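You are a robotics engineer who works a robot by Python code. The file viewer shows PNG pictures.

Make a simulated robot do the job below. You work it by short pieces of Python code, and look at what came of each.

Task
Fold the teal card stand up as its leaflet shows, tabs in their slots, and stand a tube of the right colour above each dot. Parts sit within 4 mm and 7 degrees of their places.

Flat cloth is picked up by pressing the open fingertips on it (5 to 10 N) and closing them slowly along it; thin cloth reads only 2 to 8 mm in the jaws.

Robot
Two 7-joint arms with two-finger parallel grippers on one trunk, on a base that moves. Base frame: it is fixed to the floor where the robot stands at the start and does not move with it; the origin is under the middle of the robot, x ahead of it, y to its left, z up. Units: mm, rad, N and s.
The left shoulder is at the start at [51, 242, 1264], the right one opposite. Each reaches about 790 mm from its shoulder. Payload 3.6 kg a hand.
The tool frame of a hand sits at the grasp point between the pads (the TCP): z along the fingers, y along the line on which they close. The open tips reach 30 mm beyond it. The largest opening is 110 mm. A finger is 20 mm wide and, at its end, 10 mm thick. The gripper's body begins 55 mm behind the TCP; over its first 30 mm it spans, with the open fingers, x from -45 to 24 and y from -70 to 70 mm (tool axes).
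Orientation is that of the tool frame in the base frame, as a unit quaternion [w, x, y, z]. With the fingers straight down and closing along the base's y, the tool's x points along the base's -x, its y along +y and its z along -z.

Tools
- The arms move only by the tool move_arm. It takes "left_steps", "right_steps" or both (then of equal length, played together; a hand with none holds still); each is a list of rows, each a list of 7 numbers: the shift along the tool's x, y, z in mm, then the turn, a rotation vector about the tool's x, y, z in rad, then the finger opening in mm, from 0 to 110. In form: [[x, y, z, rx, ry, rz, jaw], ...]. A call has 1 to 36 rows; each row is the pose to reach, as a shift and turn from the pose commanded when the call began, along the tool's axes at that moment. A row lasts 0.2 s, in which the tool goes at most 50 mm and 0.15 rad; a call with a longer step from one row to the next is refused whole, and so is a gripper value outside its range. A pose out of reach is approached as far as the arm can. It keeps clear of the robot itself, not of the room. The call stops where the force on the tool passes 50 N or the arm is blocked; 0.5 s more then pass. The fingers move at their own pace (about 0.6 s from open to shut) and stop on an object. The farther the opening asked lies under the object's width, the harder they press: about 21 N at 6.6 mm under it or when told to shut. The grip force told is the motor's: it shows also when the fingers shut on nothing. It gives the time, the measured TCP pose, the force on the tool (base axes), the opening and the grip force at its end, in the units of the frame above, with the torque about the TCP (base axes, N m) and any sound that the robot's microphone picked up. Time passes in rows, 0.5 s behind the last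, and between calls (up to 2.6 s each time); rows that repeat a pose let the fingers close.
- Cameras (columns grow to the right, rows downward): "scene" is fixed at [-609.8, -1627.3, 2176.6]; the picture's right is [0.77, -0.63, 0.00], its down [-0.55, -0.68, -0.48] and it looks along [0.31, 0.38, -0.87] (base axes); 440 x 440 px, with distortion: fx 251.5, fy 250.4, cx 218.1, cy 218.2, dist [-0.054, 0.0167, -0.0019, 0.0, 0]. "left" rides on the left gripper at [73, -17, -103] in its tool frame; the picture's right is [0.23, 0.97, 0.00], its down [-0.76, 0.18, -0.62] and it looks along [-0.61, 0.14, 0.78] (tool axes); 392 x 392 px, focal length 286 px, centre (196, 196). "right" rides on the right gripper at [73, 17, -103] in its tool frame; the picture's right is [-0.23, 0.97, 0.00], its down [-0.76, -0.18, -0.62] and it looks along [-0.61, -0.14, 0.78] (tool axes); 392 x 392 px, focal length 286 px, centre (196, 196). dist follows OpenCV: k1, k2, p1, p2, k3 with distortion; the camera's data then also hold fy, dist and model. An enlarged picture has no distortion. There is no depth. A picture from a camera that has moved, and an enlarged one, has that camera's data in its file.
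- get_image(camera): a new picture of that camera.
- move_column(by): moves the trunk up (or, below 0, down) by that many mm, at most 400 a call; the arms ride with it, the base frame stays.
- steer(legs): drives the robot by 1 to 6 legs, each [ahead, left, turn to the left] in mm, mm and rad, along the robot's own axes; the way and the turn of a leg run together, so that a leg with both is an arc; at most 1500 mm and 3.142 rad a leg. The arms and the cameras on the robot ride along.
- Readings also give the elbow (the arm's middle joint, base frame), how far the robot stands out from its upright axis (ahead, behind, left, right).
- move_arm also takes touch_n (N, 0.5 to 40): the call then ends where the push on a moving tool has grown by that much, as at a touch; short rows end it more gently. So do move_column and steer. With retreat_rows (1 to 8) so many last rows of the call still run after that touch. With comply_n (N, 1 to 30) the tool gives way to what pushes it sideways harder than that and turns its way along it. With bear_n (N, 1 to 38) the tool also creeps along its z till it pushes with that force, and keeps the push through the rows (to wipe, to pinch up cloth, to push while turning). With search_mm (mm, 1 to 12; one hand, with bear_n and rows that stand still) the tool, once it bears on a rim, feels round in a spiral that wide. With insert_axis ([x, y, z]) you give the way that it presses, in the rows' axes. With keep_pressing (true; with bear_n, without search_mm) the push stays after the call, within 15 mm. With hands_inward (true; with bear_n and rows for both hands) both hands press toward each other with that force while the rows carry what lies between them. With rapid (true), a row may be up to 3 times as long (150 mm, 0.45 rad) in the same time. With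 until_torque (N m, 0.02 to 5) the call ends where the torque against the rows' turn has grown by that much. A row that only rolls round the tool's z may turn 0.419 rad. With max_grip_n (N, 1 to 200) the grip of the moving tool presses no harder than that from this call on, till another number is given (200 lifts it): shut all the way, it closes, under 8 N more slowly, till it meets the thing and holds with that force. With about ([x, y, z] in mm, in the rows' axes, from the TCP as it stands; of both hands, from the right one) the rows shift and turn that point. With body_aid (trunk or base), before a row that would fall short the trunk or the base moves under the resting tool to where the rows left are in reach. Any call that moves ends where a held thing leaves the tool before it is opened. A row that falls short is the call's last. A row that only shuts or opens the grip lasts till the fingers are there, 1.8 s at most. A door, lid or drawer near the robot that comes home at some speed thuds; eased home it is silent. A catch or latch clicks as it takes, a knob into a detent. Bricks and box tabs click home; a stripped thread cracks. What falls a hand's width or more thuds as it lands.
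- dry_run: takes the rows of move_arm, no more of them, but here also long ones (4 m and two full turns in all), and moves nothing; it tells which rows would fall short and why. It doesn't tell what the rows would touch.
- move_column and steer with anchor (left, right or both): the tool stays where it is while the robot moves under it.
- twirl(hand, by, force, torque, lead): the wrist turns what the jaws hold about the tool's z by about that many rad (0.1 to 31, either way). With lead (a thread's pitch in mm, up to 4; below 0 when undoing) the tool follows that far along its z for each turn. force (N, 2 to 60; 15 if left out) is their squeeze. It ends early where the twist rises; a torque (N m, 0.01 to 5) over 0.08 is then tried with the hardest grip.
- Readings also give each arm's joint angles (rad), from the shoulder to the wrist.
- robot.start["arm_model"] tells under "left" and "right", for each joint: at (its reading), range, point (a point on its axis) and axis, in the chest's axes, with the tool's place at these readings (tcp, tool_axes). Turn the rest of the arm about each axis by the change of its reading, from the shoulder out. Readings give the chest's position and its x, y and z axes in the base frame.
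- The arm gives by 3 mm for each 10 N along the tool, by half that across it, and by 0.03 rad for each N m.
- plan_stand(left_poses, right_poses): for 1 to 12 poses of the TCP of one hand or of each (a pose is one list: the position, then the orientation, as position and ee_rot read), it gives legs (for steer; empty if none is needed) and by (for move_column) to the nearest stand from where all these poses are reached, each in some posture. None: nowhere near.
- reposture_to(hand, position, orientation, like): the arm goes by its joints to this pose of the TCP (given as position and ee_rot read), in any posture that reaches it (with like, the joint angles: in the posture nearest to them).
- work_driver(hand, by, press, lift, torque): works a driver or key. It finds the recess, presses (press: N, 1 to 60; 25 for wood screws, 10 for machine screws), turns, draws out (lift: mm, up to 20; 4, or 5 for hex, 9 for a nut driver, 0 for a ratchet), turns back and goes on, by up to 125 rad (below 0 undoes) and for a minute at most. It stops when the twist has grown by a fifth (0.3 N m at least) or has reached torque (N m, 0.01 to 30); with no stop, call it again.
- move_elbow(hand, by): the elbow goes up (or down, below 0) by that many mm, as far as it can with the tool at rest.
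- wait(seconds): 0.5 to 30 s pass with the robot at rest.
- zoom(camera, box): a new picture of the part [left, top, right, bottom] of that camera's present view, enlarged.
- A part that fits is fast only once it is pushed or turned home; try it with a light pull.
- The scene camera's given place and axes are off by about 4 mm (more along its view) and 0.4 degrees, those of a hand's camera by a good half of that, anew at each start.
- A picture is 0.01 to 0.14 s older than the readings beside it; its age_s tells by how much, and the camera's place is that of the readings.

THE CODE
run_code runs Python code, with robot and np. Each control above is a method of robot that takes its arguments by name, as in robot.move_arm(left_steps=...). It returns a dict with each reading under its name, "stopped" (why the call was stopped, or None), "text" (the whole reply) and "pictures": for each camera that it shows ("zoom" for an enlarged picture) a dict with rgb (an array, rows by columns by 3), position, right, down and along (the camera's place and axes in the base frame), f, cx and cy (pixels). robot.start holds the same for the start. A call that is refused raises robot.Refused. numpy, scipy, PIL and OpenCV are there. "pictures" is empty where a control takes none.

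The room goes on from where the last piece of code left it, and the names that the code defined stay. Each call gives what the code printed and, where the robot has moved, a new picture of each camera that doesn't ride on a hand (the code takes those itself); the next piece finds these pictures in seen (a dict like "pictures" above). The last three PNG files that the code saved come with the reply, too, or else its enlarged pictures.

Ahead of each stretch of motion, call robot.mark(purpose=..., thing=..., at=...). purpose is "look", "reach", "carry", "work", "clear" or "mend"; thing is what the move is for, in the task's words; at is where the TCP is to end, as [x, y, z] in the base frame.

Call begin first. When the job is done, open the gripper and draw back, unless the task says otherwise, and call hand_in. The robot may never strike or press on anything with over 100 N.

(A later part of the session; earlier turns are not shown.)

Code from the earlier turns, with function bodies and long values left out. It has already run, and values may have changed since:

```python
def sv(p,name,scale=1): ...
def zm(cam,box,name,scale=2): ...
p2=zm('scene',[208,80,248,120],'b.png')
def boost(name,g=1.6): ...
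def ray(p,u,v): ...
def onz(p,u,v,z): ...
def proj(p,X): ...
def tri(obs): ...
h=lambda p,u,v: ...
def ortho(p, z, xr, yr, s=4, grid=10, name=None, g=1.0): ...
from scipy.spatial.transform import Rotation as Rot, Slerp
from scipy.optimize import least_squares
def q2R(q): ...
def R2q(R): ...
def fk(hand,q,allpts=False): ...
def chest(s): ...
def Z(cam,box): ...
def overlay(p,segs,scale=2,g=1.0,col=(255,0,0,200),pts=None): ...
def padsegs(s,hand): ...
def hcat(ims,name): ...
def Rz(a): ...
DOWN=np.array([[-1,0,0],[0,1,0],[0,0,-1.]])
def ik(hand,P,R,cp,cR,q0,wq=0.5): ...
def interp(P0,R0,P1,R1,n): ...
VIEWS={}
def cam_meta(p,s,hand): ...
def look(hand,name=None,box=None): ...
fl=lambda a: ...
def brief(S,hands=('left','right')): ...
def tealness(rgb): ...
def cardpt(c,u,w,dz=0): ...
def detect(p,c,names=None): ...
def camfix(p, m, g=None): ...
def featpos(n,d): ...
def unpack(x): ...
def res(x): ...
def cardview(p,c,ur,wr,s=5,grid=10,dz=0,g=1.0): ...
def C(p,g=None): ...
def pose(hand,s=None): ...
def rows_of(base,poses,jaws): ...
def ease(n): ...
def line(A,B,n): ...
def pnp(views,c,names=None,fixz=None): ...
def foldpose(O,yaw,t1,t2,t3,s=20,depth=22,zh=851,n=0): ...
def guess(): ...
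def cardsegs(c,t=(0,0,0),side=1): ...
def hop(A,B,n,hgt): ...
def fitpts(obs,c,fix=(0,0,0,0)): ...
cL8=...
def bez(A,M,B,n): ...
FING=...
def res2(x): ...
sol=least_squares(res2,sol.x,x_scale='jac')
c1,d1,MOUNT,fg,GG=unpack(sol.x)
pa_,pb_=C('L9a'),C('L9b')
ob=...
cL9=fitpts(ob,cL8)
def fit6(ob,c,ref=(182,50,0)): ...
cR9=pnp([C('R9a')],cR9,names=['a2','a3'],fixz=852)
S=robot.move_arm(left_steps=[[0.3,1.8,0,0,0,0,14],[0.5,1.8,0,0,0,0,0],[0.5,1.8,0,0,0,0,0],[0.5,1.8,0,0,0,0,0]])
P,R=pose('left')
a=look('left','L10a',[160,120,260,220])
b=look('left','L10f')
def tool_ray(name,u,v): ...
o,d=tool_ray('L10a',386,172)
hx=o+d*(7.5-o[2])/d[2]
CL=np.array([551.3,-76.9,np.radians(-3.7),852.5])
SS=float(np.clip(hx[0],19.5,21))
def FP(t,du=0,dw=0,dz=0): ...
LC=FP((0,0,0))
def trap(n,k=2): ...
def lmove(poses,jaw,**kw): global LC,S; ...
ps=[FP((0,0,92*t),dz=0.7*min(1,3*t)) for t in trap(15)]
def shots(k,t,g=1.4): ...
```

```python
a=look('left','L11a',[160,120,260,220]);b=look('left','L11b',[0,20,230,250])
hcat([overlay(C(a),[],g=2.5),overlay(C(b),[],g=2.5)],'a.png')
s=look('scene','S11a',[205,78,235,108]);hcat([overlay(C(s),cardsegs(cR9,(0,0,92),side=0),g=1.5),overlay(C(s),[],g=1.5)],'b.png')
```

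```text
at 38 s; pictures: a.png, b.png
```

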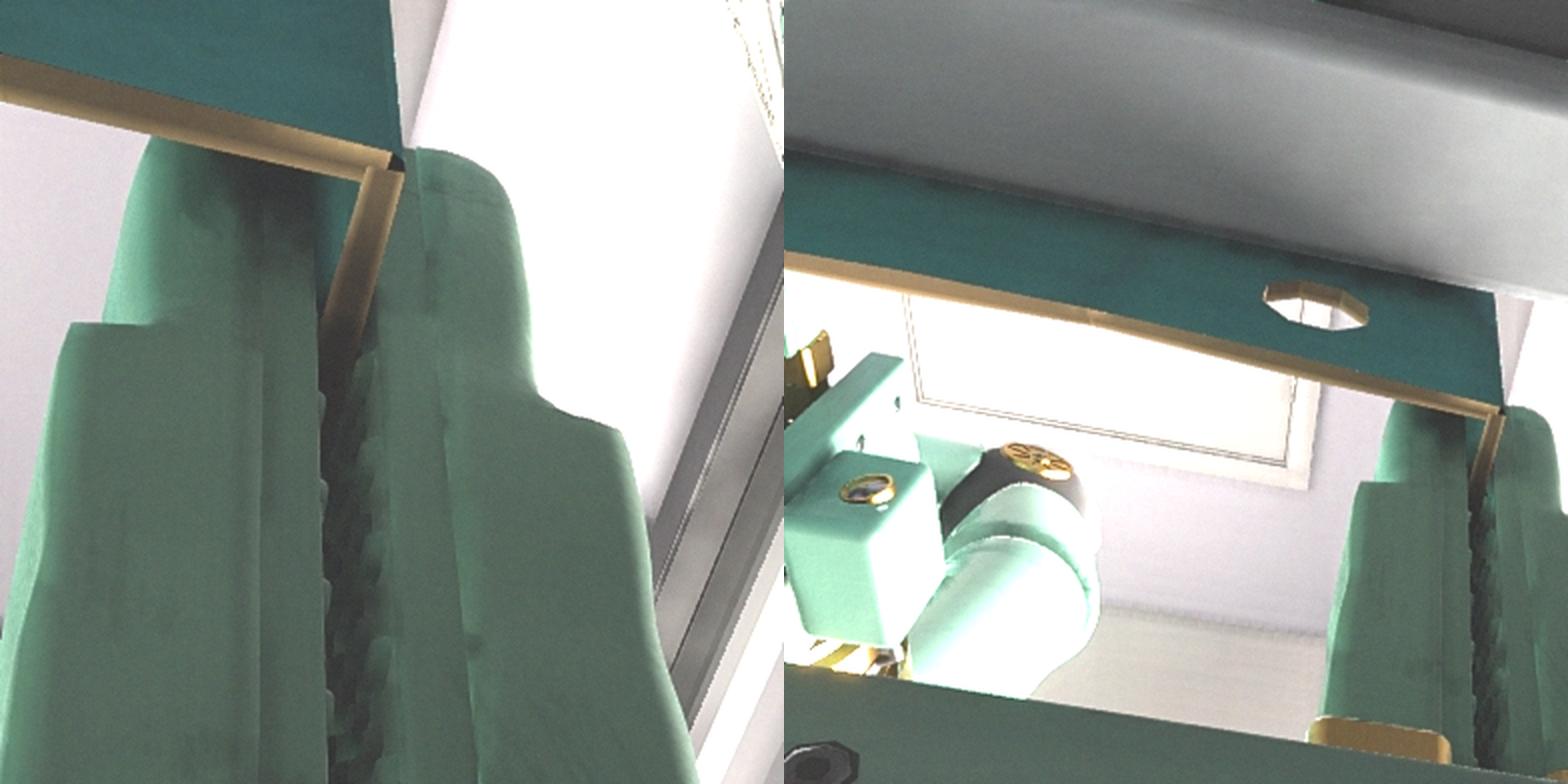

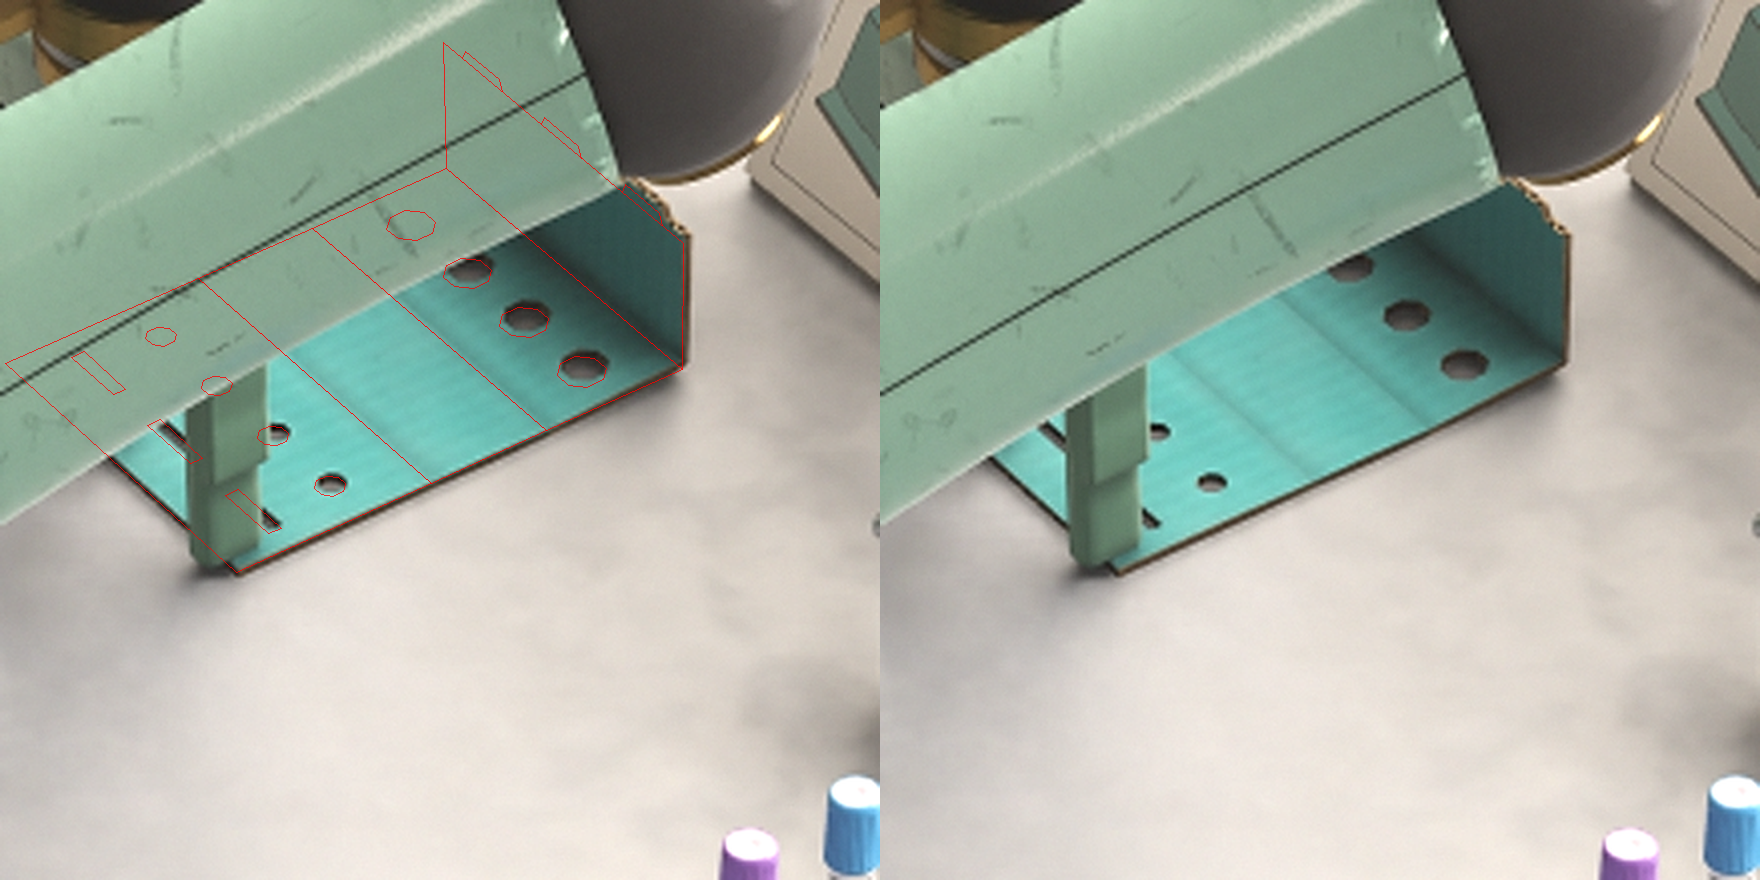

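```python
np.set_printoptions(precision=4)
acc={'left':[],'right':[]}
for n,p in VIEWS.items():
    if n.endswith('f') and p.get('hand') in acc:
        A=np.stack([p['right'],p['down'],p['along']],1)
        o=p['R'].T@(np.array(p['position'])-p['T']);rv=Rot.from_matrix(p['R'].T@A).as_rotvec();acc[p['hand']].append(np.r_[o,rv]);print(n,o,rv)
for k in acc: print(k,np.median(acc[k],0),np.mean(acc[k],0))
for n in ('L11f','L11a','L11b','L10a','L10f','L9f','L9a','L9b'): print(n,VIEWS[n]['position'])
x=robot.get_image(camera='left');print(x['text'])
np.set_printoptions(precision=2)
```

```text
Lf [  72.2323  -16.0556 -103.5   ] [-0.5669 -0.4494  1.2869]
Rf [  73.1679   16.1464 -102.8   ] [-0.4772 -0.6029  1.7261]
L2f [  71.671   -17.6135 -102.8   ] [-0.5675 -0.4498  1.2887]
R2f [  72.5354   16.2903 -103.2   ] [-0.4782 -0.6032  1.7267]
R3f [  73.2265   14.5287 -102.1334] [-0.4787 -0.6047  1.7249]
R4f [  72.8285   16.2787 -103.3051] [-0.4776 -0.599   1.7235]
L4f [  72.5163  -17.0037 -101.71  ] [-0.5646 -0.4495  1.286 ]
R5f [  73.2036   17.1412 -103.5757] [-0.4792 -0.6049  1.7243]
L5f [  73.9037  -16.9496 -102.9889] [-0.5691 -0.4518  1.2883]
R6f [  73.4603   16.2104 -102.4355] [-0.4767 -0.6043  1.7241]
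L6f [  73.804   -16.9499 -102.9954] [-0.5694 -0.4518  1.2884]
R7f [  75.5214   15.5852 -102.4569] [-0.4784 -0.6024  1.7217]
R8f [  74.7644   16.4095 -103.5814] [-0.4801 -0.6022  1.7238]
L8f [  73.8972  -16.9495 -102.8891] [-0.5695 -0.4518  1.2885]
R9f [  72.7085   17.1682 -103.6802] [-0.4756 -0.6018  1.7228]
L9f [  74.2812  -16.4475 -102.2582] [-0.5676 -0.4482  1.2863]
L10f [  74.0748  -18.4495 -103.2748] [-0.567  -0.4513  1.2855]
R11f [  72.5812   17.5277 -103.6396] [-0.4734 -0.6036  1.7229]
L11f [  72.255   -16.6737 -102.2172] [-0.5681 -0.4519  1.2876]
left [  73.804   -16.9496 -102.8891   -0.5676   -0.4513    1.2876] [  73.1817  -17.0103 -102.7371   -0.5678   -0.4506    1.2874]
right [  73.1858   16.2845 -103.2526   -0.4779   -0.6031    1.724 ] [  73.3998   16.3286 -103.0808   -0.4775   -0.6029    1.7241]
L11f [709.5  83.9 800.3]
L11a [709.5  83.9 800.3]
L11b [709.5  83.9 800.3]
L10a [670.5  86.8 869.8]
L10f [670.5  86.8 869.8]
L9f [669.9  84.8 871.4]
L9a [669.9  84.8 871.4]
L9b [669.9  84.8 871.4]
taken
at 38 s; pictures: none, as the robot has not moved
```

```python
NOM={'left':(np.array([73.2,-16.9,-102.9]),Rot.from_rotvec([-0.5678,-0.4506,1.2874]).as_matrix()),'right':(np.array([73.2,16.7,-102.9]),Rot.from_rotvec([-0.4775,-0.6029,1.7241]).as_matrix())}
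def cam_meta(p,s,hand):
    p=dict(p);p['hand']=hand;A=Rot.from_matrix(np.stack([p['right'],p['down'],p['along']],1)).as_matrix()
    p['R']=A@NOM[hand][1].T;p['T']=np.array(p['position'])-p['R']@NOM[hand][0]
    if s is not None:p['w']=s[hand+'_width']
    return p
for n,p in list(VIEWS.items()):
    if p.get('hand') in NOM: VIEWS[n]=cam_meta(p,None,p['hand'])
sol=least_squares(res2,sol.x,x_scale='jac');c1,d1,MOUNT,fg,GG=unpack(sol.x)
np.set_printoptions(precision=4);print(sol.cost,len(sol.fun),c1,d1,MOUNT,fg,sep='\n');np.set_printoptions(precision=2)
o,d=tool_ray('L10a',386,172);print('hinge 3 in tool',o+d*(7.5-o[2])/d[2],o+d*(0-o[1])/d[1])
pa_,pb_=C('L9a'),C('L9b');ob=[(pa_ if i<4 else pb_,a,b) for i,(_,a,b) in enumerate(ob)]
cL9=fitpts(ob,cL8);print('panel mid in tool at L9',pa_['R'].T@(cardpt(cL9,182,60,-1)-pa_['T']),pa_['T'],VIEWS['L10a']['T'],VIEWS['L11a']['T'])
def oncard_w(p,u,v,c,w=60):
    o,d=ray(p,u/2,v/2);Rm=Rz(c[2]).T;o=Rm@(o-cardpt(c,0,0,-1));d=Rm@d;return o+d*(w-o[1])/d[1]
for u,v in ((1497-784,414),(1091-784,317),(0,257)): print(oncard_w(C('L11b'),u,v,CL))
```

```text
31.728911290328845
252
[ 554.4928 -166.2653   -0.1653  852.476 ]
[ 39.9964  29.0056  44.6656 136.7093]
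{'left': array([ 1.7503, -1.9474, -0.3973,  0.0004,  0.0011,  0.0003]), 'right': array([ 1.0337,  1.8401,  1.4482, -0.0029,  0.0006,  0.0011]), 'scene': array([ 1.5   ,  1.1068, -0.7879,  0.0007,  0.002 ,  0.0027])}
[ 9.9774  0.933  29.7204]
hinge 3 in tool [19.31 -0.05  7.5 ] [19.16  0.    7.79]
rms 1.24 pose [550.37 -76.36 853.35] yaw -4.17
panel mid in tool at L9 [-0.54  1.99  7.06] [736.18 -22.66 854.34] [736.86 -20.67 853.09] [717.07 -19.41 874.47]
[162.34  60.     3.73]
[112.35  60.     0.46]
[78.28 60.   -0.14]
at 38 s; pictures: none, as the robot has not moved
```

```python
ps=[]
for t in trap(17):
    t2=92*t;t3=np.interp(t,[0,0.15,0.35,0.5,1],[92,99,106,106,90])
    ps.append(FP((0,t2,t3),dz=np.interp(t,[0,0.4,1],[0.7,-1.2,-1.5])))
rw=rows_of(LC,ps,0);print(np.diff(np.array(rw)[:,5],prepend=0))
while np.abs(np.diff(np.array(rw)[:,5],prepend=0)).max()>0.148:
    ps=[FP((0,92*t,np.interp(t,[0,0.15,0.35,0.5,1],[92,99,106,106,90])),dz=np.interp(t,[0,0.4,1],[0.7,-1.2,-1.5])) for t in trap(len(ps)+1)];rw=rows_of(LC,ps,0)
robot.mark(purpose='work',thing='holed panel of the card stand',at=fl(ps[-1][0]))
lmove(ps,0)
shots(12,(0,92,90))
```

```text
[0.05 0.11 0.16 0.15 0.15 0.15 0.12 0.11 0.09 0.07 0.07 0.07 0.07 0.07 0.07 0.05 0.02]
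t 41.9 stopped None
left [647.2, -13.8, 899.8] [0.708, 0.705, -0.036, -0.008] F [1.1, 2.9, 5.2] M [0.03, -0.04, -0.07] w 1.9 g 20.6 q [1.056, 0.468, -0.869, 1.602, -1.169, 1.007, -0.019]
right [551.9, -95.2, 881.9] [0.004, 0.032, 0.999, 0.001] F [-1.6, -1.4, 18.4] M [-0.23, 0.02, 0.1] w 51.9 g 0.1 q [2.292, 0.494, -1.969, 2.086, 2.239, -1.466, 1.962]
right_still pressing with 18
left joints allow a turn about the tool's z of [2.967, -4.363]
cmd [646.09 -15.19 899.28]
at 42 s; pictures: scene, a.png, b.png
```

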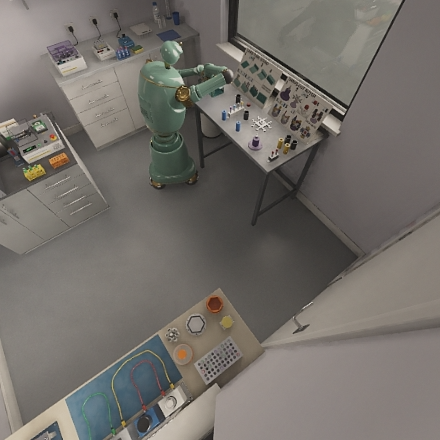

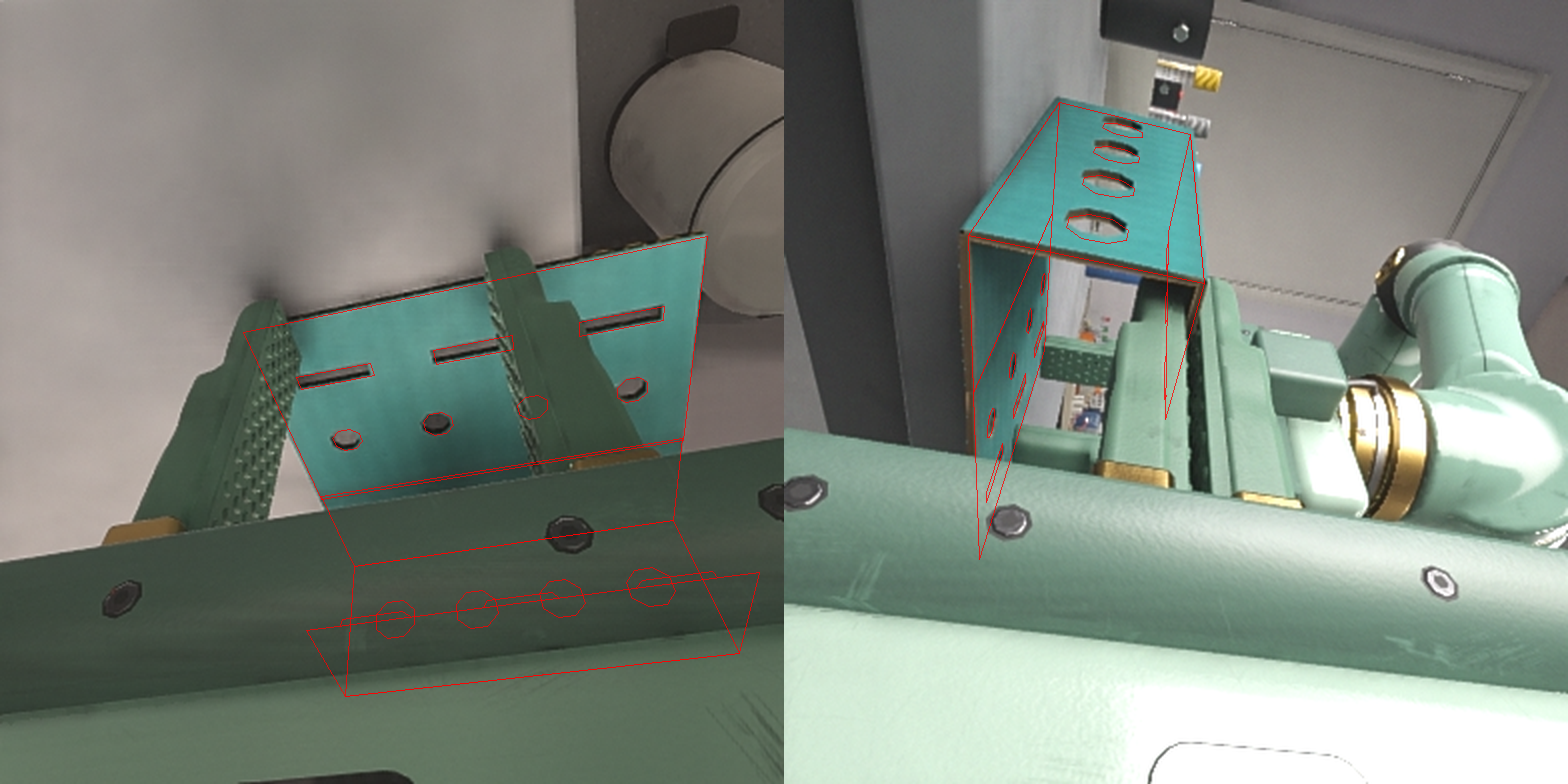

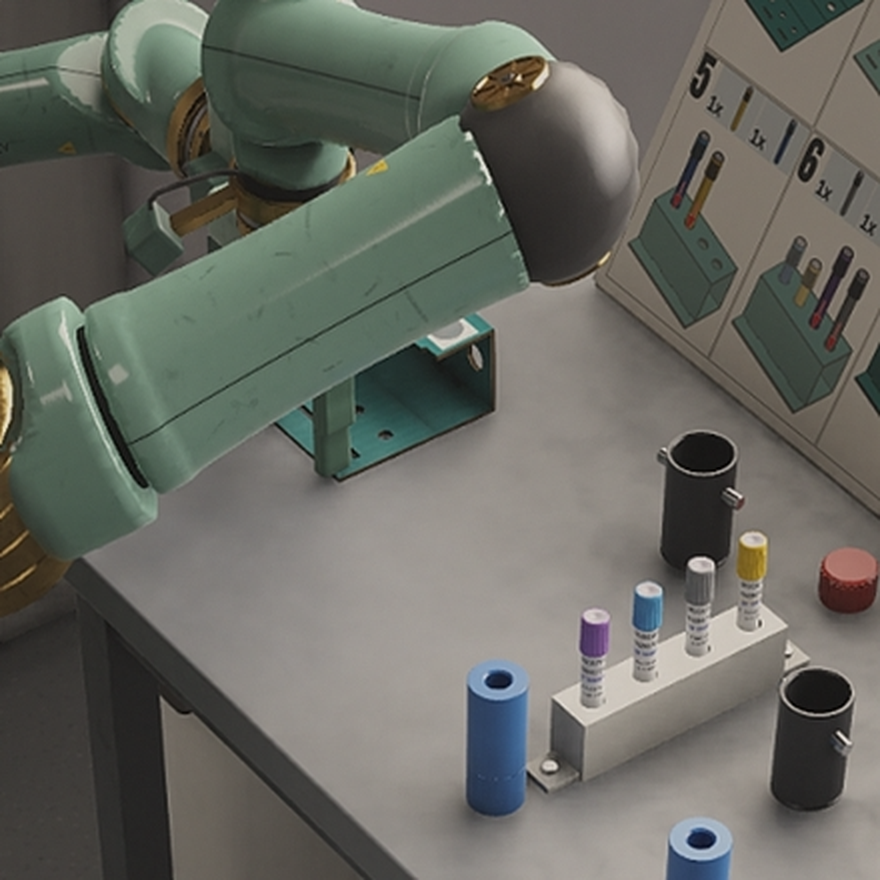

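```python
ps=[FP((83*t,92-2*t,90),dz=np.interp(t,[0,0.3,1],[-1.5,-0.7,-0.7]),dw=0.5*min(1,3*t)) for t in trap(14)]
robot.mark(purpose='work',thing='back wall of the card stand',at=fl(FP((90,90,90))[0]))
lmove(ps,0)
shots(13,(83,90,90))
a=look('left','L13a',[110,110,250,250]);b=look('right','R13a',[135,100,392,357]);hcat([overlay(C(a),[],g=1.6),overlay(C(b),[],g=1.2)],'c.png')
```

```text
t 44.9 stopped None
left [581.1, -9.4, 879.8] [0.544, 0.516, -0.484, 0.452] F [0.7, 0.9, 0.7] M [0.13, 0.04, 0.01] w 1.9 g 20.8 q [0.822, 0.517, -0.768, 1.864, -1.346, 0.962, -1.306]
right [552.9, -94.6, 882.1] [0.004, 0.032, 0.999, 0.001] F [-1.3, -2.1, 17.7] M [-0.24, 0.0, 0.07] w 51.9 g 0.9 q [2.293, 0.494, -1.969, 2.086, 2.239, -1.466, 1.963]
right_still pressing with 18
left joints allow a turn about the tool's z of [1.571, -6.109]
cmd [578.75 -10.33 879.07]
at 45 s; pictures: scene, a.png, b.png, c.png
```

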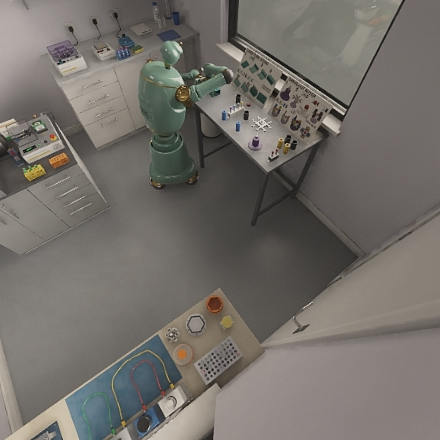

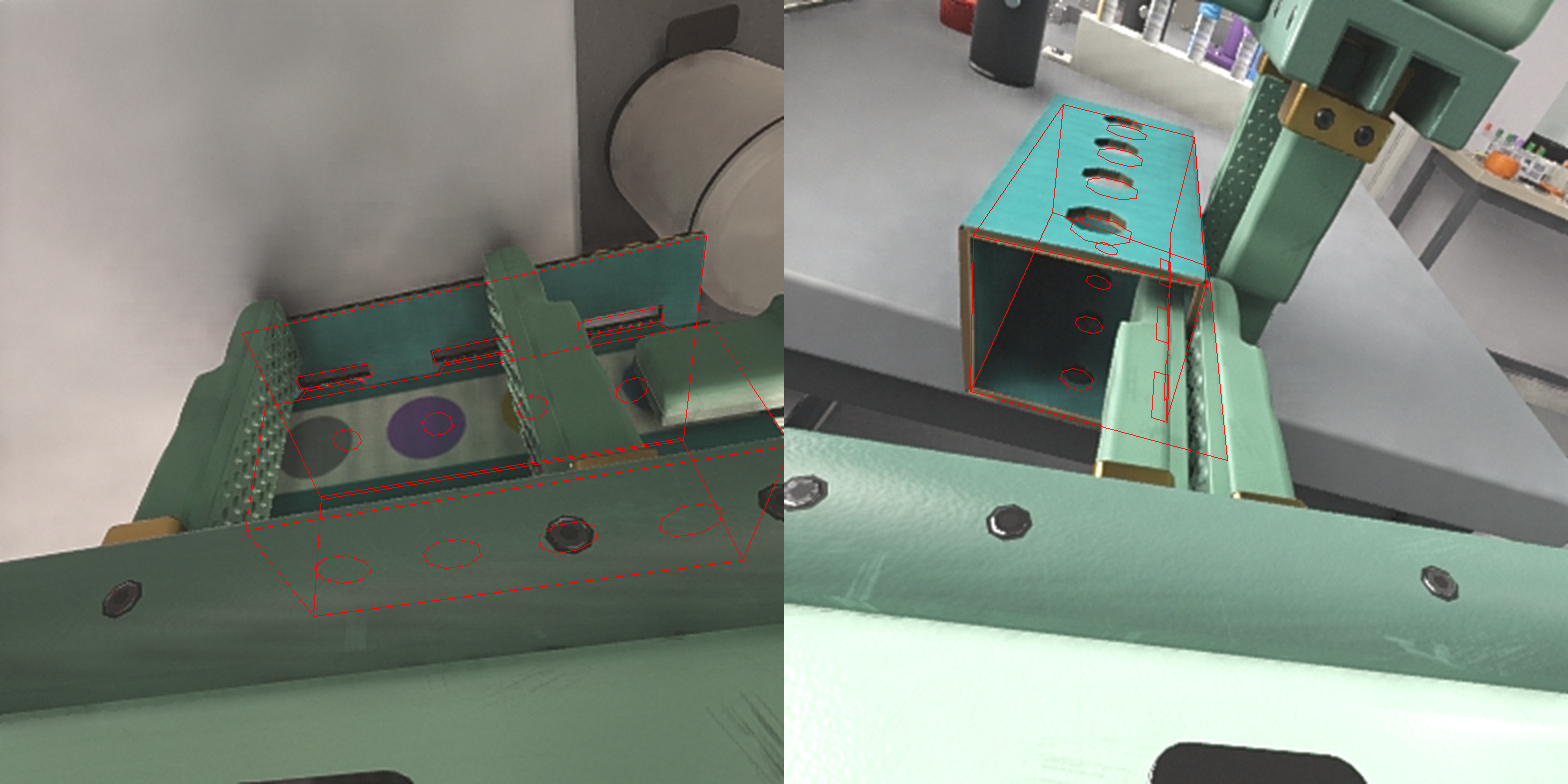

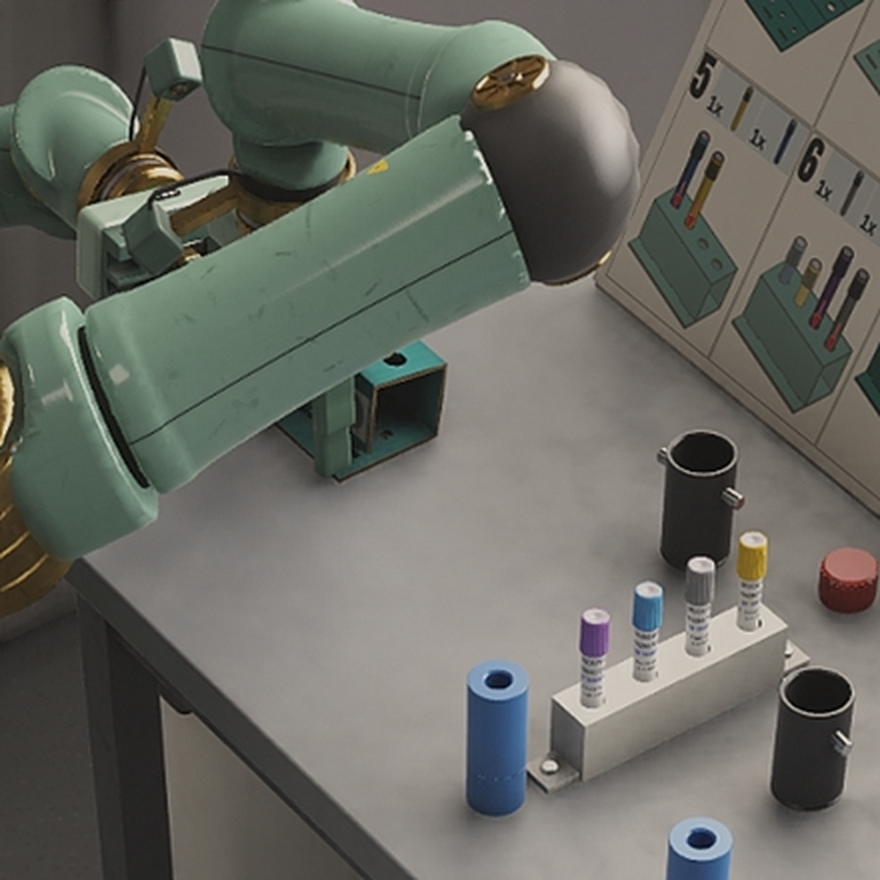

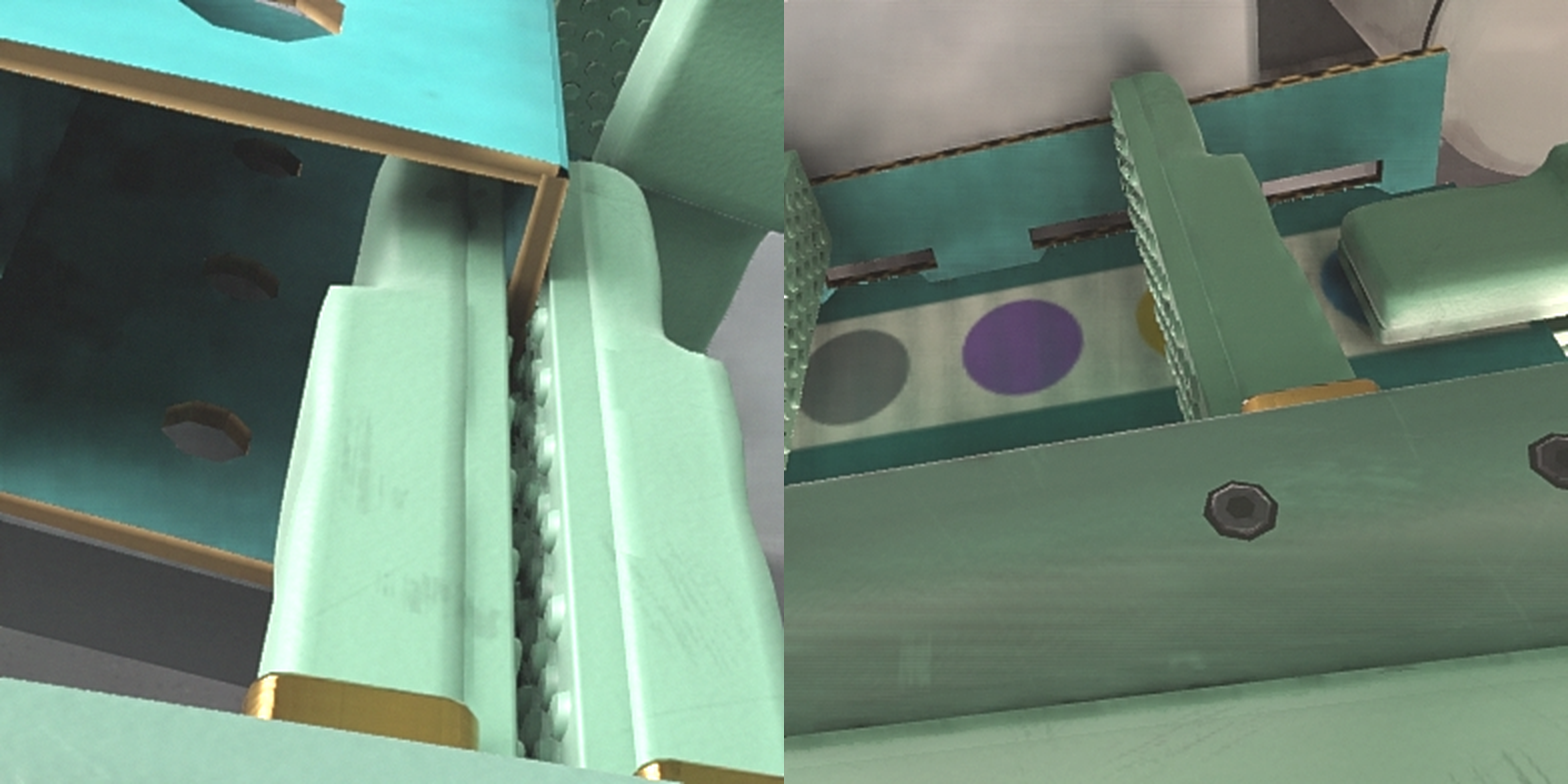

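```python
a=look('left','L13b',[80,95,220,235]);b=look('right','R13b',[145,150,255,260]);c=look('right','R13c',[280,115,360,195])
hcat([overlay(C(a),[],g=1.6)],'a.png');hcat([overlay(C(b),[],g=2),overlay(C(c),[],g=2)],'b.png')
def edgefit(name,t0,zedge=7.6,show=None):
    # fit the brown cut edge of the chain in the left tool frame; returns crease angles
    p=C(name);rgb=np.asarray(p['rgb']).astype(float)
    m=(rgb[...,0]>rgb[...,1]*1.08)&(rgb[...,0]>rgb[...,2]*1.3)&(rgb[...,0]>35)
    v,u=np.nonzero(m);D=np.array(p['along'])+np.outer((u+.5-p['cx'])/p['f'],p['right'])+np.outer((v+.5-p['cy'])/p['f'],p['down'])
    D=D@p['R'];o=p['R'].T@(p['position']-p['T'])
    def chain(x):
        h3=x[:2];a2=np.radians(-x[2]);h2=h3+50*np.array([np.cos(a2),np.sin(a2)]);a1=a2-np.radians(x[3]);h1=h2+42*np.array([np.cos(a1),np.sin(a1)]);a0=a1-np.radians(x[4]);h0=h1+70*np.array([np.cos(a0),np.sin(a0)])
        return [h3+[-40,0],h3,h2,h1,h0]
    def f(x):
        X=(o+D*((x[5]-o[2])/D[:,2])[:,None])[:,:2];H=chain(x);ds=[]
        for A,B in zip(H[:-1],H[1:]):
            t=np.clip((X-A)@(B-A)/((B-A)@(B-A)),0,1);ds.append(np.linalg.norm(X-A-np.outer(t,B-A),axis=1))
        return np.minimum(np.min(ds,0),lim)
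    x=np.array([19.3,0,t0[2],t0[1],t0[0],zedge])
    for lim in (6,3,1.8): x=least_squares(f,x).x
    return x
x=edgefit('L13b',(83,90,90));print('h3,t3,t2,t1,zedge',x)
def tabtip(t1,t2,t3):
    a1,a2,a3=np.radians([t1,t1+t2,t1+t2+t3]);return np.array([70+42*np.cos(a1)+50*np.cos(a2)+43*np.cos(a3),42*np.sin(a1)+50*np.sin(a2)+43*np.sin(a3)])
print('tab tip u,z (mid-plane)',tabtip(x[4],x[3],x[2]),'nominal',tabtip(83,90,90))
```

```text
h3,t3,t2,t1,zedge [19.36 -0.01 89.16 92.78 81.15  7.29]
tab tip u,z (mid-plane) [21.57  4.1 ] nominal [20.25  5.1 ]
at 45 s; pictures: a.png, b.png
```

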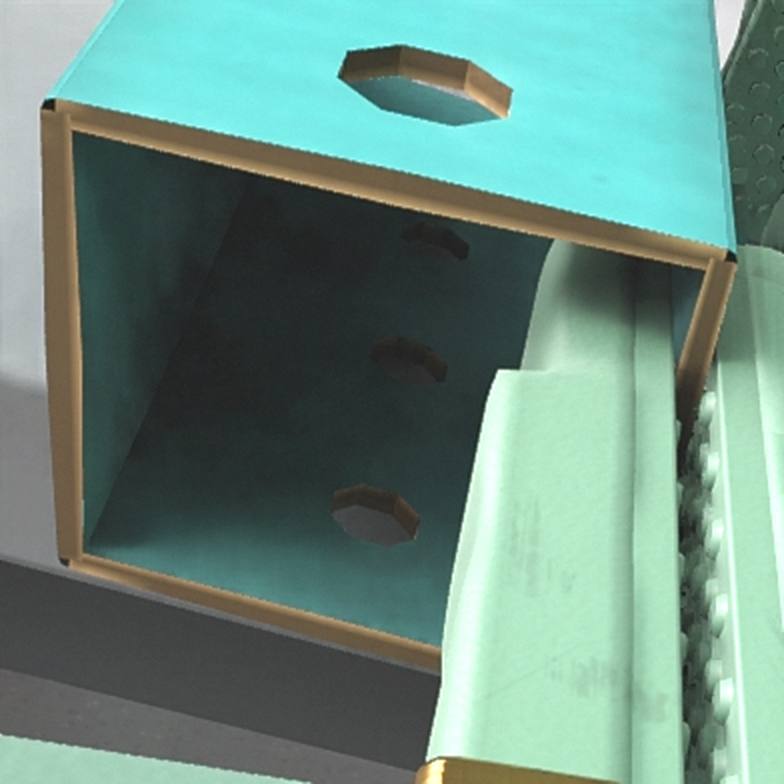

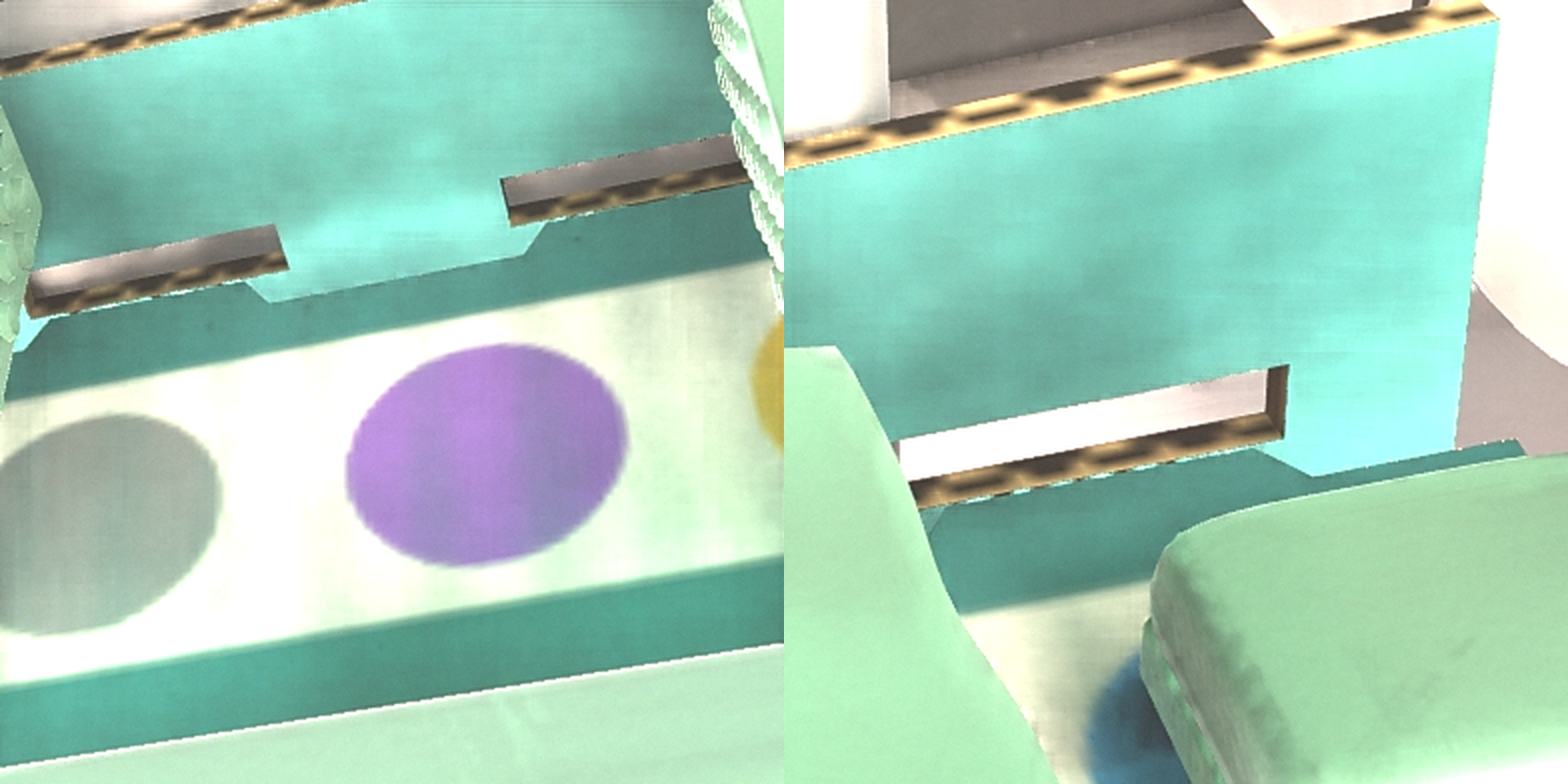

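```python
ps=[FP((t1,90,90),du=du,dw=0.5,dz=dz) for t1,du,dz in [(84,-0.9,-0.2),(85.3,-1.2,0),(86.8,-1.2,0),(88.2,-1.2,0),(89.3,-1.2,0),(90,-1.2,-0.2),(90,-1.2,-0.6),(90,-1.2,-0.6)]]
robot.mark(purpose='work',thing='tabs into their slots',at=fl(ps[-1][0]))
lmove(ps,0);print(S['text'])
a=look('left','L14b',[80,95,220,235]);b=look('right','R14b',[135,100,365,330])
hcat([overlay(C(a),[],g=1.6),overlay(C(b),[],g=1.8)],'a.png')
x=edgefit('L14b',(90,90,90));print('h3,t3,t2,t1,zedge',x,tabtip(x[4],x[3],x[2]))
```

```text
t 46.6 stopped None
left [575.9, -9.6, 875.2] [0.517, 0.483, -0.515, 0.483] F [1.8, -0.7, 2.9] M [0.11, 0.08, 0.01] w 1.9 g 21.2 q [0.801, 0.515, -0.761, 1.869, -1.354, 0.967, -1.442]
right [553.0, -94.6, 882.1] [0.004, 0.032, 0.999, 0.0] F [-1.2, -1.5, 17.9] M [-0.2, -0.02, 0.09] w 51.9 g 0.1 q [2.293, 0.492, -1.969, 2.086, 2.239, -1.464, 1.965]
right_still pressing with 18
left joints allow a turn about the tool's z of [1.571, -6.109]
heard click, click, click
cmd [574.46 -10.06 873.24]
clock: 46.6
left_position: [575.9, -9.6, 875.2]
left_ee_rot: [0.517, 0.483, -0.515, 0.483]
left_ft_force: [1.8, -0.7, 2.9]
left_wrist_torque: [0.11, 0.08, 0.01]
left_width: 1.9
left_grasp_force: 21.2
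left_joint angles: [0.801, 0.515, -0.761, 1.869, -1.354, 0.967, -1.442]
left_elbow: [388.3, 380.6, 816.8]
right_position: [553.0, -94.6, 882.1]
right_ee_rot: [0.004, 0.032, 0.999, 0.0]
right_ft_force: [-1.2, -1.5, 17.9]
right_still pressing with: 18
right_wrist_torque: [-0.2, -0.02, 0.09]
right_width: 51.9
right_grasp_force: 0.1
right_joint angles: [2.293, 0.492, -1.969, 2.086, 2.239, -1.464, 1.965]
right_elbow: [496.9, -366.3, 1160.6]
left joints allow a turn about the tool's z of: [1.571, -6.109]
trunk travel left (down, up): [-169.0, 594.0]
robot x, y, heading: [107.2, -2.5, 0.005]
stands out: [534.0, 286.0, 453.0, 434.0]
chest position: [211.7, 0.4, 1057.0]
chest axes: [[0.9579, 0.0015, -0.2872], [-0.0017, 1.0, -0.0001], [0.2872, 0.0006, 0.9579]]
heard: click, click, click
h3,t3,t2,t1,zedge [19.36 -0.01 90.24 90.05 90.08  7.31] [20.22 -1.11]
at 47 s; pictures: scene, a.png
```

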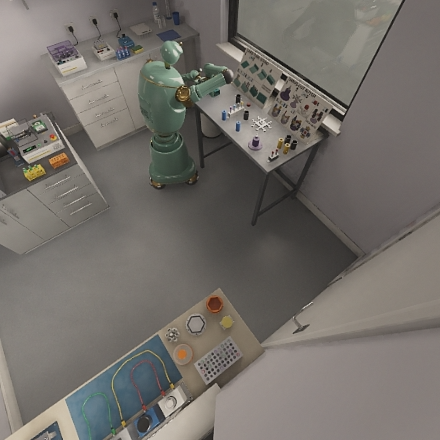

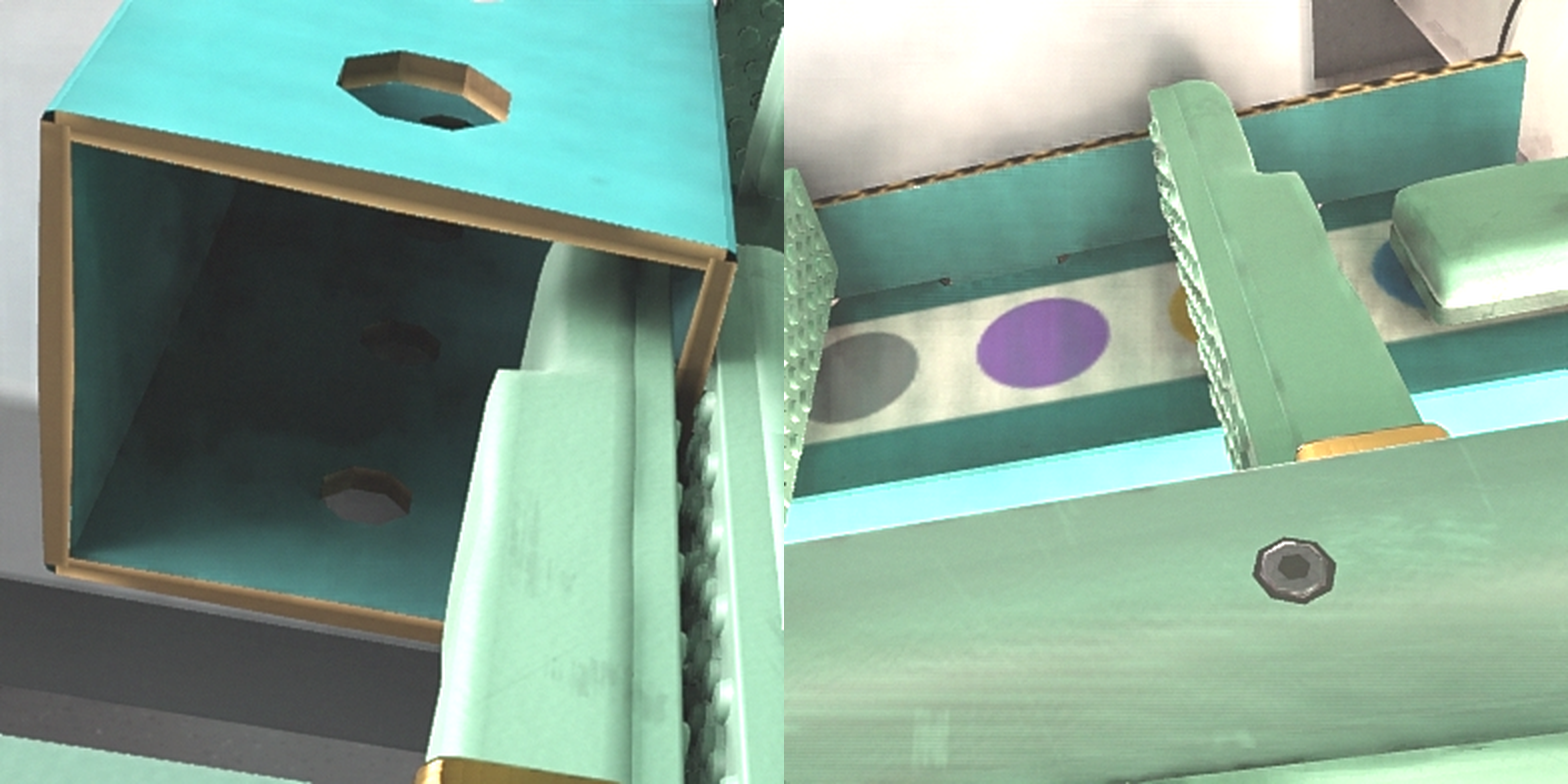

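```python
VIEWS['p2']=dict(p2,hand='scene')
c_R1,c_R2,c_R3,c_S=C('R1',GG['R0']),C('R2a',GG['R2']),C('R3f',GG['R3']),C('p2')
TUBE={}
for n,o in dict(purple=[h(c_R1,363,537),h(c_R2,352,272),h(c_S,500,590)],blue=[h(c_R1,384,641),h(c_R2,382,427),h(c_S,581,550),h(c_R3,9,295)],grey=[h(c_R2,409,566),h(c_S,659,512),h(c_R3,47,341)],yellow=[h(c_R2,433,692),h(c_S,738,474),h(c_R3,82,382)]).items():
    TUBE[n],e=tri(o);print(n,TUBE[n],np.array(e))
print('rack corner',tri([h(c_R2,249,78),h(c_R1,276,359),h(c_S,484,757)]),tri([h(c_R2,401,54),h(c_R1,395,343),h(c_S,435,711)]))
print('cap dia',np.linalg.norm(onz(c_R2,306/2,225/2,925)-onz(c_R2,391/2,225/2,925)),'tube dia',np.linalg.norm(onz(c_R2,312/2,160/2,905)-onz(c_R2,372/2,160/2,905)))
```

```text
purple [ 508.76 -404.88  936.16] [0.44 0.08 0.36]
blue [ 545.58 -406.51  935.06] [0.45 0.78 0.87 0.61]
grey [ 580.17 -408.62  935.82] [0.49 0.49 0.41]
yellow [ 615.25 -410.9   935.96] [0.29 0.81 0.99]
rack corner (array([ 490.75, -420.85,  886.22]), [0.3212536396419564, 0.17271886940175046, 0.1552105321662857]) (array([ 492.83, -390.91,  886.12]), [0.11116484911071464, 0.25628765713644, 0.1565810714497078])
cap dia 15.7257900305742 tube dia 11.514854042363096
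at 47 s; pictures: none, as the robot has not moved
```

```python
def bez3(A,M1,M2,B,n,r0=0.0,r1=1.0):
    rv=Rot.from_matrix(A[1].T@B[1]).as_rotvec();out=[]
    for t in ease(n):
        P=(1-t)**3*A[0]+3*t*(1-t)**2*np.array(M1)+3*t*t*(1-t)*np.array(M2)+t**3*B[0]
        out.append((P,A[1]@Rot.from_rotvec(rv*np.clip((t-r0)/(r1-r0),0,1)).as_matrix()))
    return out
def chk(rw):
    a=np.diff(np.array(rw)[:,:6],axis=0,prepend=np.zeros((1,6)));return round(np.linalg.norm(a[:,:3],axis=1).max(),1),round(np.linalg.norm(a[:,3:],axis=1).max(),3)
YP=np.radians(32);YS=np.radians(66)
A=pose('right');B=(np.r_[TUBE['blue'][:2],982],Rz(YP)@DOWN);n=16
pr=bez3(A,A[0]+[-15,0,130],B[0]+[0,40,25],B,n,0.2,1.0)
rw=rows_of(A,pr,np.interp(np.arange(n),[3,12],[52,32]));print(chk(rw));print(np.array([p[0] for p in pr]))
SH=75
pl=[FP((90,90,90),du=-1.0,dw=0.5,dz=z) for z in (-0.1,0,0.3,1.5,2.5)]+[FP((90,90,90),du=-1.0,dw=0.5-SH*e,dz=np.interp(i,[0,7,10],[3,3,0.3])) for i,e in enumerate(ease(11))]
robot.mark(purpose='carry',thing='teal card stand',at=fl(pl[-1][0]))
S=robot.move_arm(right_steps=rw,left_steps=rows_of(LC,pl,0));LC=pl[-1];brief(S);print(LC[0],B[0])
a=look('left','L15f');look('left','L15b',[80,95,220,235]);b=look('right','R15f')
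hcat([overlay(C(a),[],g=1.3),overlay(C(b),[],pts=list(TUBE.values()))],'a.png')
x=edgefit('L15b',(90,90,90));print('h3,t3,t2,t1,zedge',x,tabtip(x[4],x[3],x[2]))
```

```text
(np.float64(41.2), np.float64(0.073))
[[ 552.5   -94.7   886.43]
 [ 551.19  -96.07  898.12]
 [ 549.4  -101.15  914.73]
 [ 547.51 -112.59  933.58]
 [ 545.83 -132.19  952.19]
 [ 544.59 -160.3   968.57]
 [ 543.88 -195.65  981.43]
 [ 543.67 -235.55  990.17]
 [ 543.85 -276.5   994.88]
 [ 544.26 -314.85  996.1 ]
 [ 544.74 -347.53  994.75]
 [ 545.14 -372.69  991.82]
 [ 545.41 -389.9   988.32]
 [ 545.54 -400.11  985.1 ]
 [ 545.58 -405.07  982.83]
 [ 545.58 -406.51  982.  ]]
t 50.3 stopped None
left [571.6, -84.7, 874.7] [0.517, 0.483, -0.515, 0.484] F [-0.4, -0.2, 1.7] M [-0.01, 0.01, 0.01] w 1.9 g 21.2 q [0.855, 0.337, -0.871, 1.81, -1.497, 0.853, -1.307]
right [546.2, -407.7, 974.6] [-0.002, -0.276, 0.961, 0.006] F [0.4, 0.1, -0.1] M [-0.01, 0.01, 0.01] w 31.8 g 0.1 q [2.525, 1.4, -1.916, 1.991, 2.632, -2.272, 0.866]
left joints allow a turn about the tool's z of [1.571, -6.283]
right joints allow a turn about the tool's z of [2.269, -4.014]
[569.82 -84.91 874.14] [ 545.58 -406.51  982.  ]
h3,t3,t2,t1,zedge [19.36  0.06 89.89 90.22 90.24  7.31] [20.08 -1.4 ]
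at 50 s; pictures: scene, a.png
```

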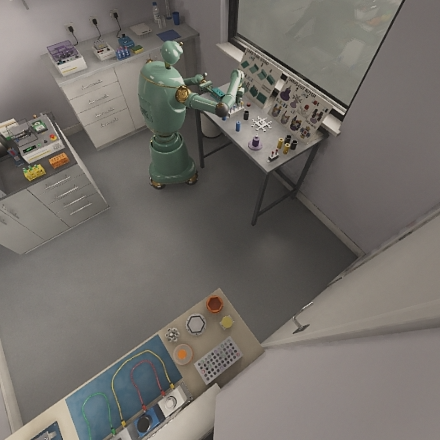

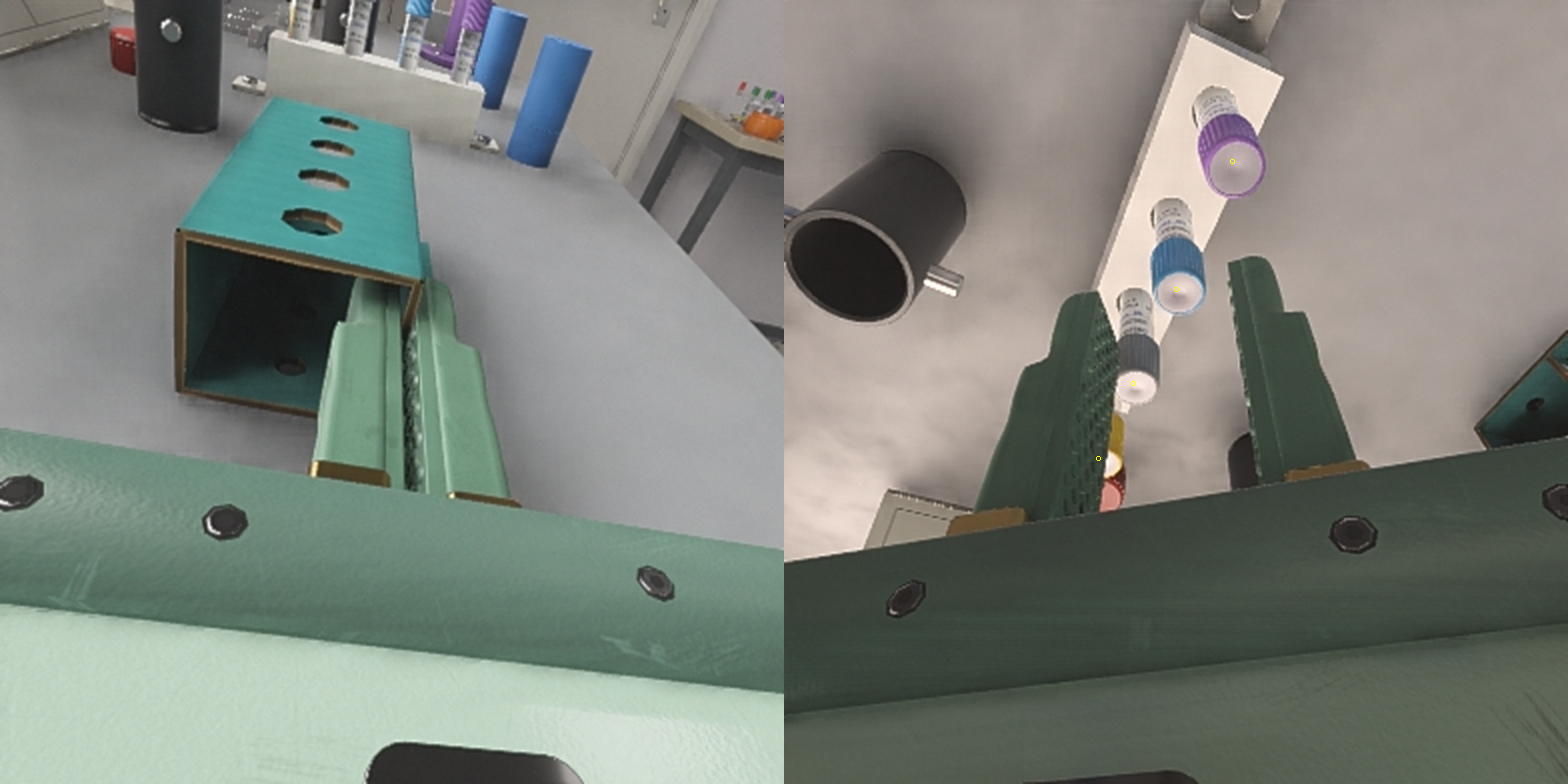

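```python
a=look('right','R15a',[140,90,260,210]);b=look('right','R15b',[160,5,280,125])
hcat([overlay(C(a),padsegs(S,'right'),pts=list(TUBE.values())),overlay(C(b),[],pts=list(TUBE.values()))],'a.png')
CS=cR9.copy();CS[:2]=cardpt(cR9,0,-SH)[:2];CS[2]=np.radians(-3.75)
s=look('scene','S15a',[205,80,241,116]);hcat([overlay(C(s),cardsegs(CS,(90,90,90),side=(1,-1,-1,-1)),g=1.4),overlay(C('R15f'),cardsegs(CS,(90,90,90),side=0))],'b.png')
print(CS,a['T'],S['chest position'])
```

```text
[ 548.   -149.77   -0.07  852.  ] [ 546.56 -408.23  975.48] [211.9, 0.3, 1056.0]
at 50 s; pictures: a.png, b.png
```

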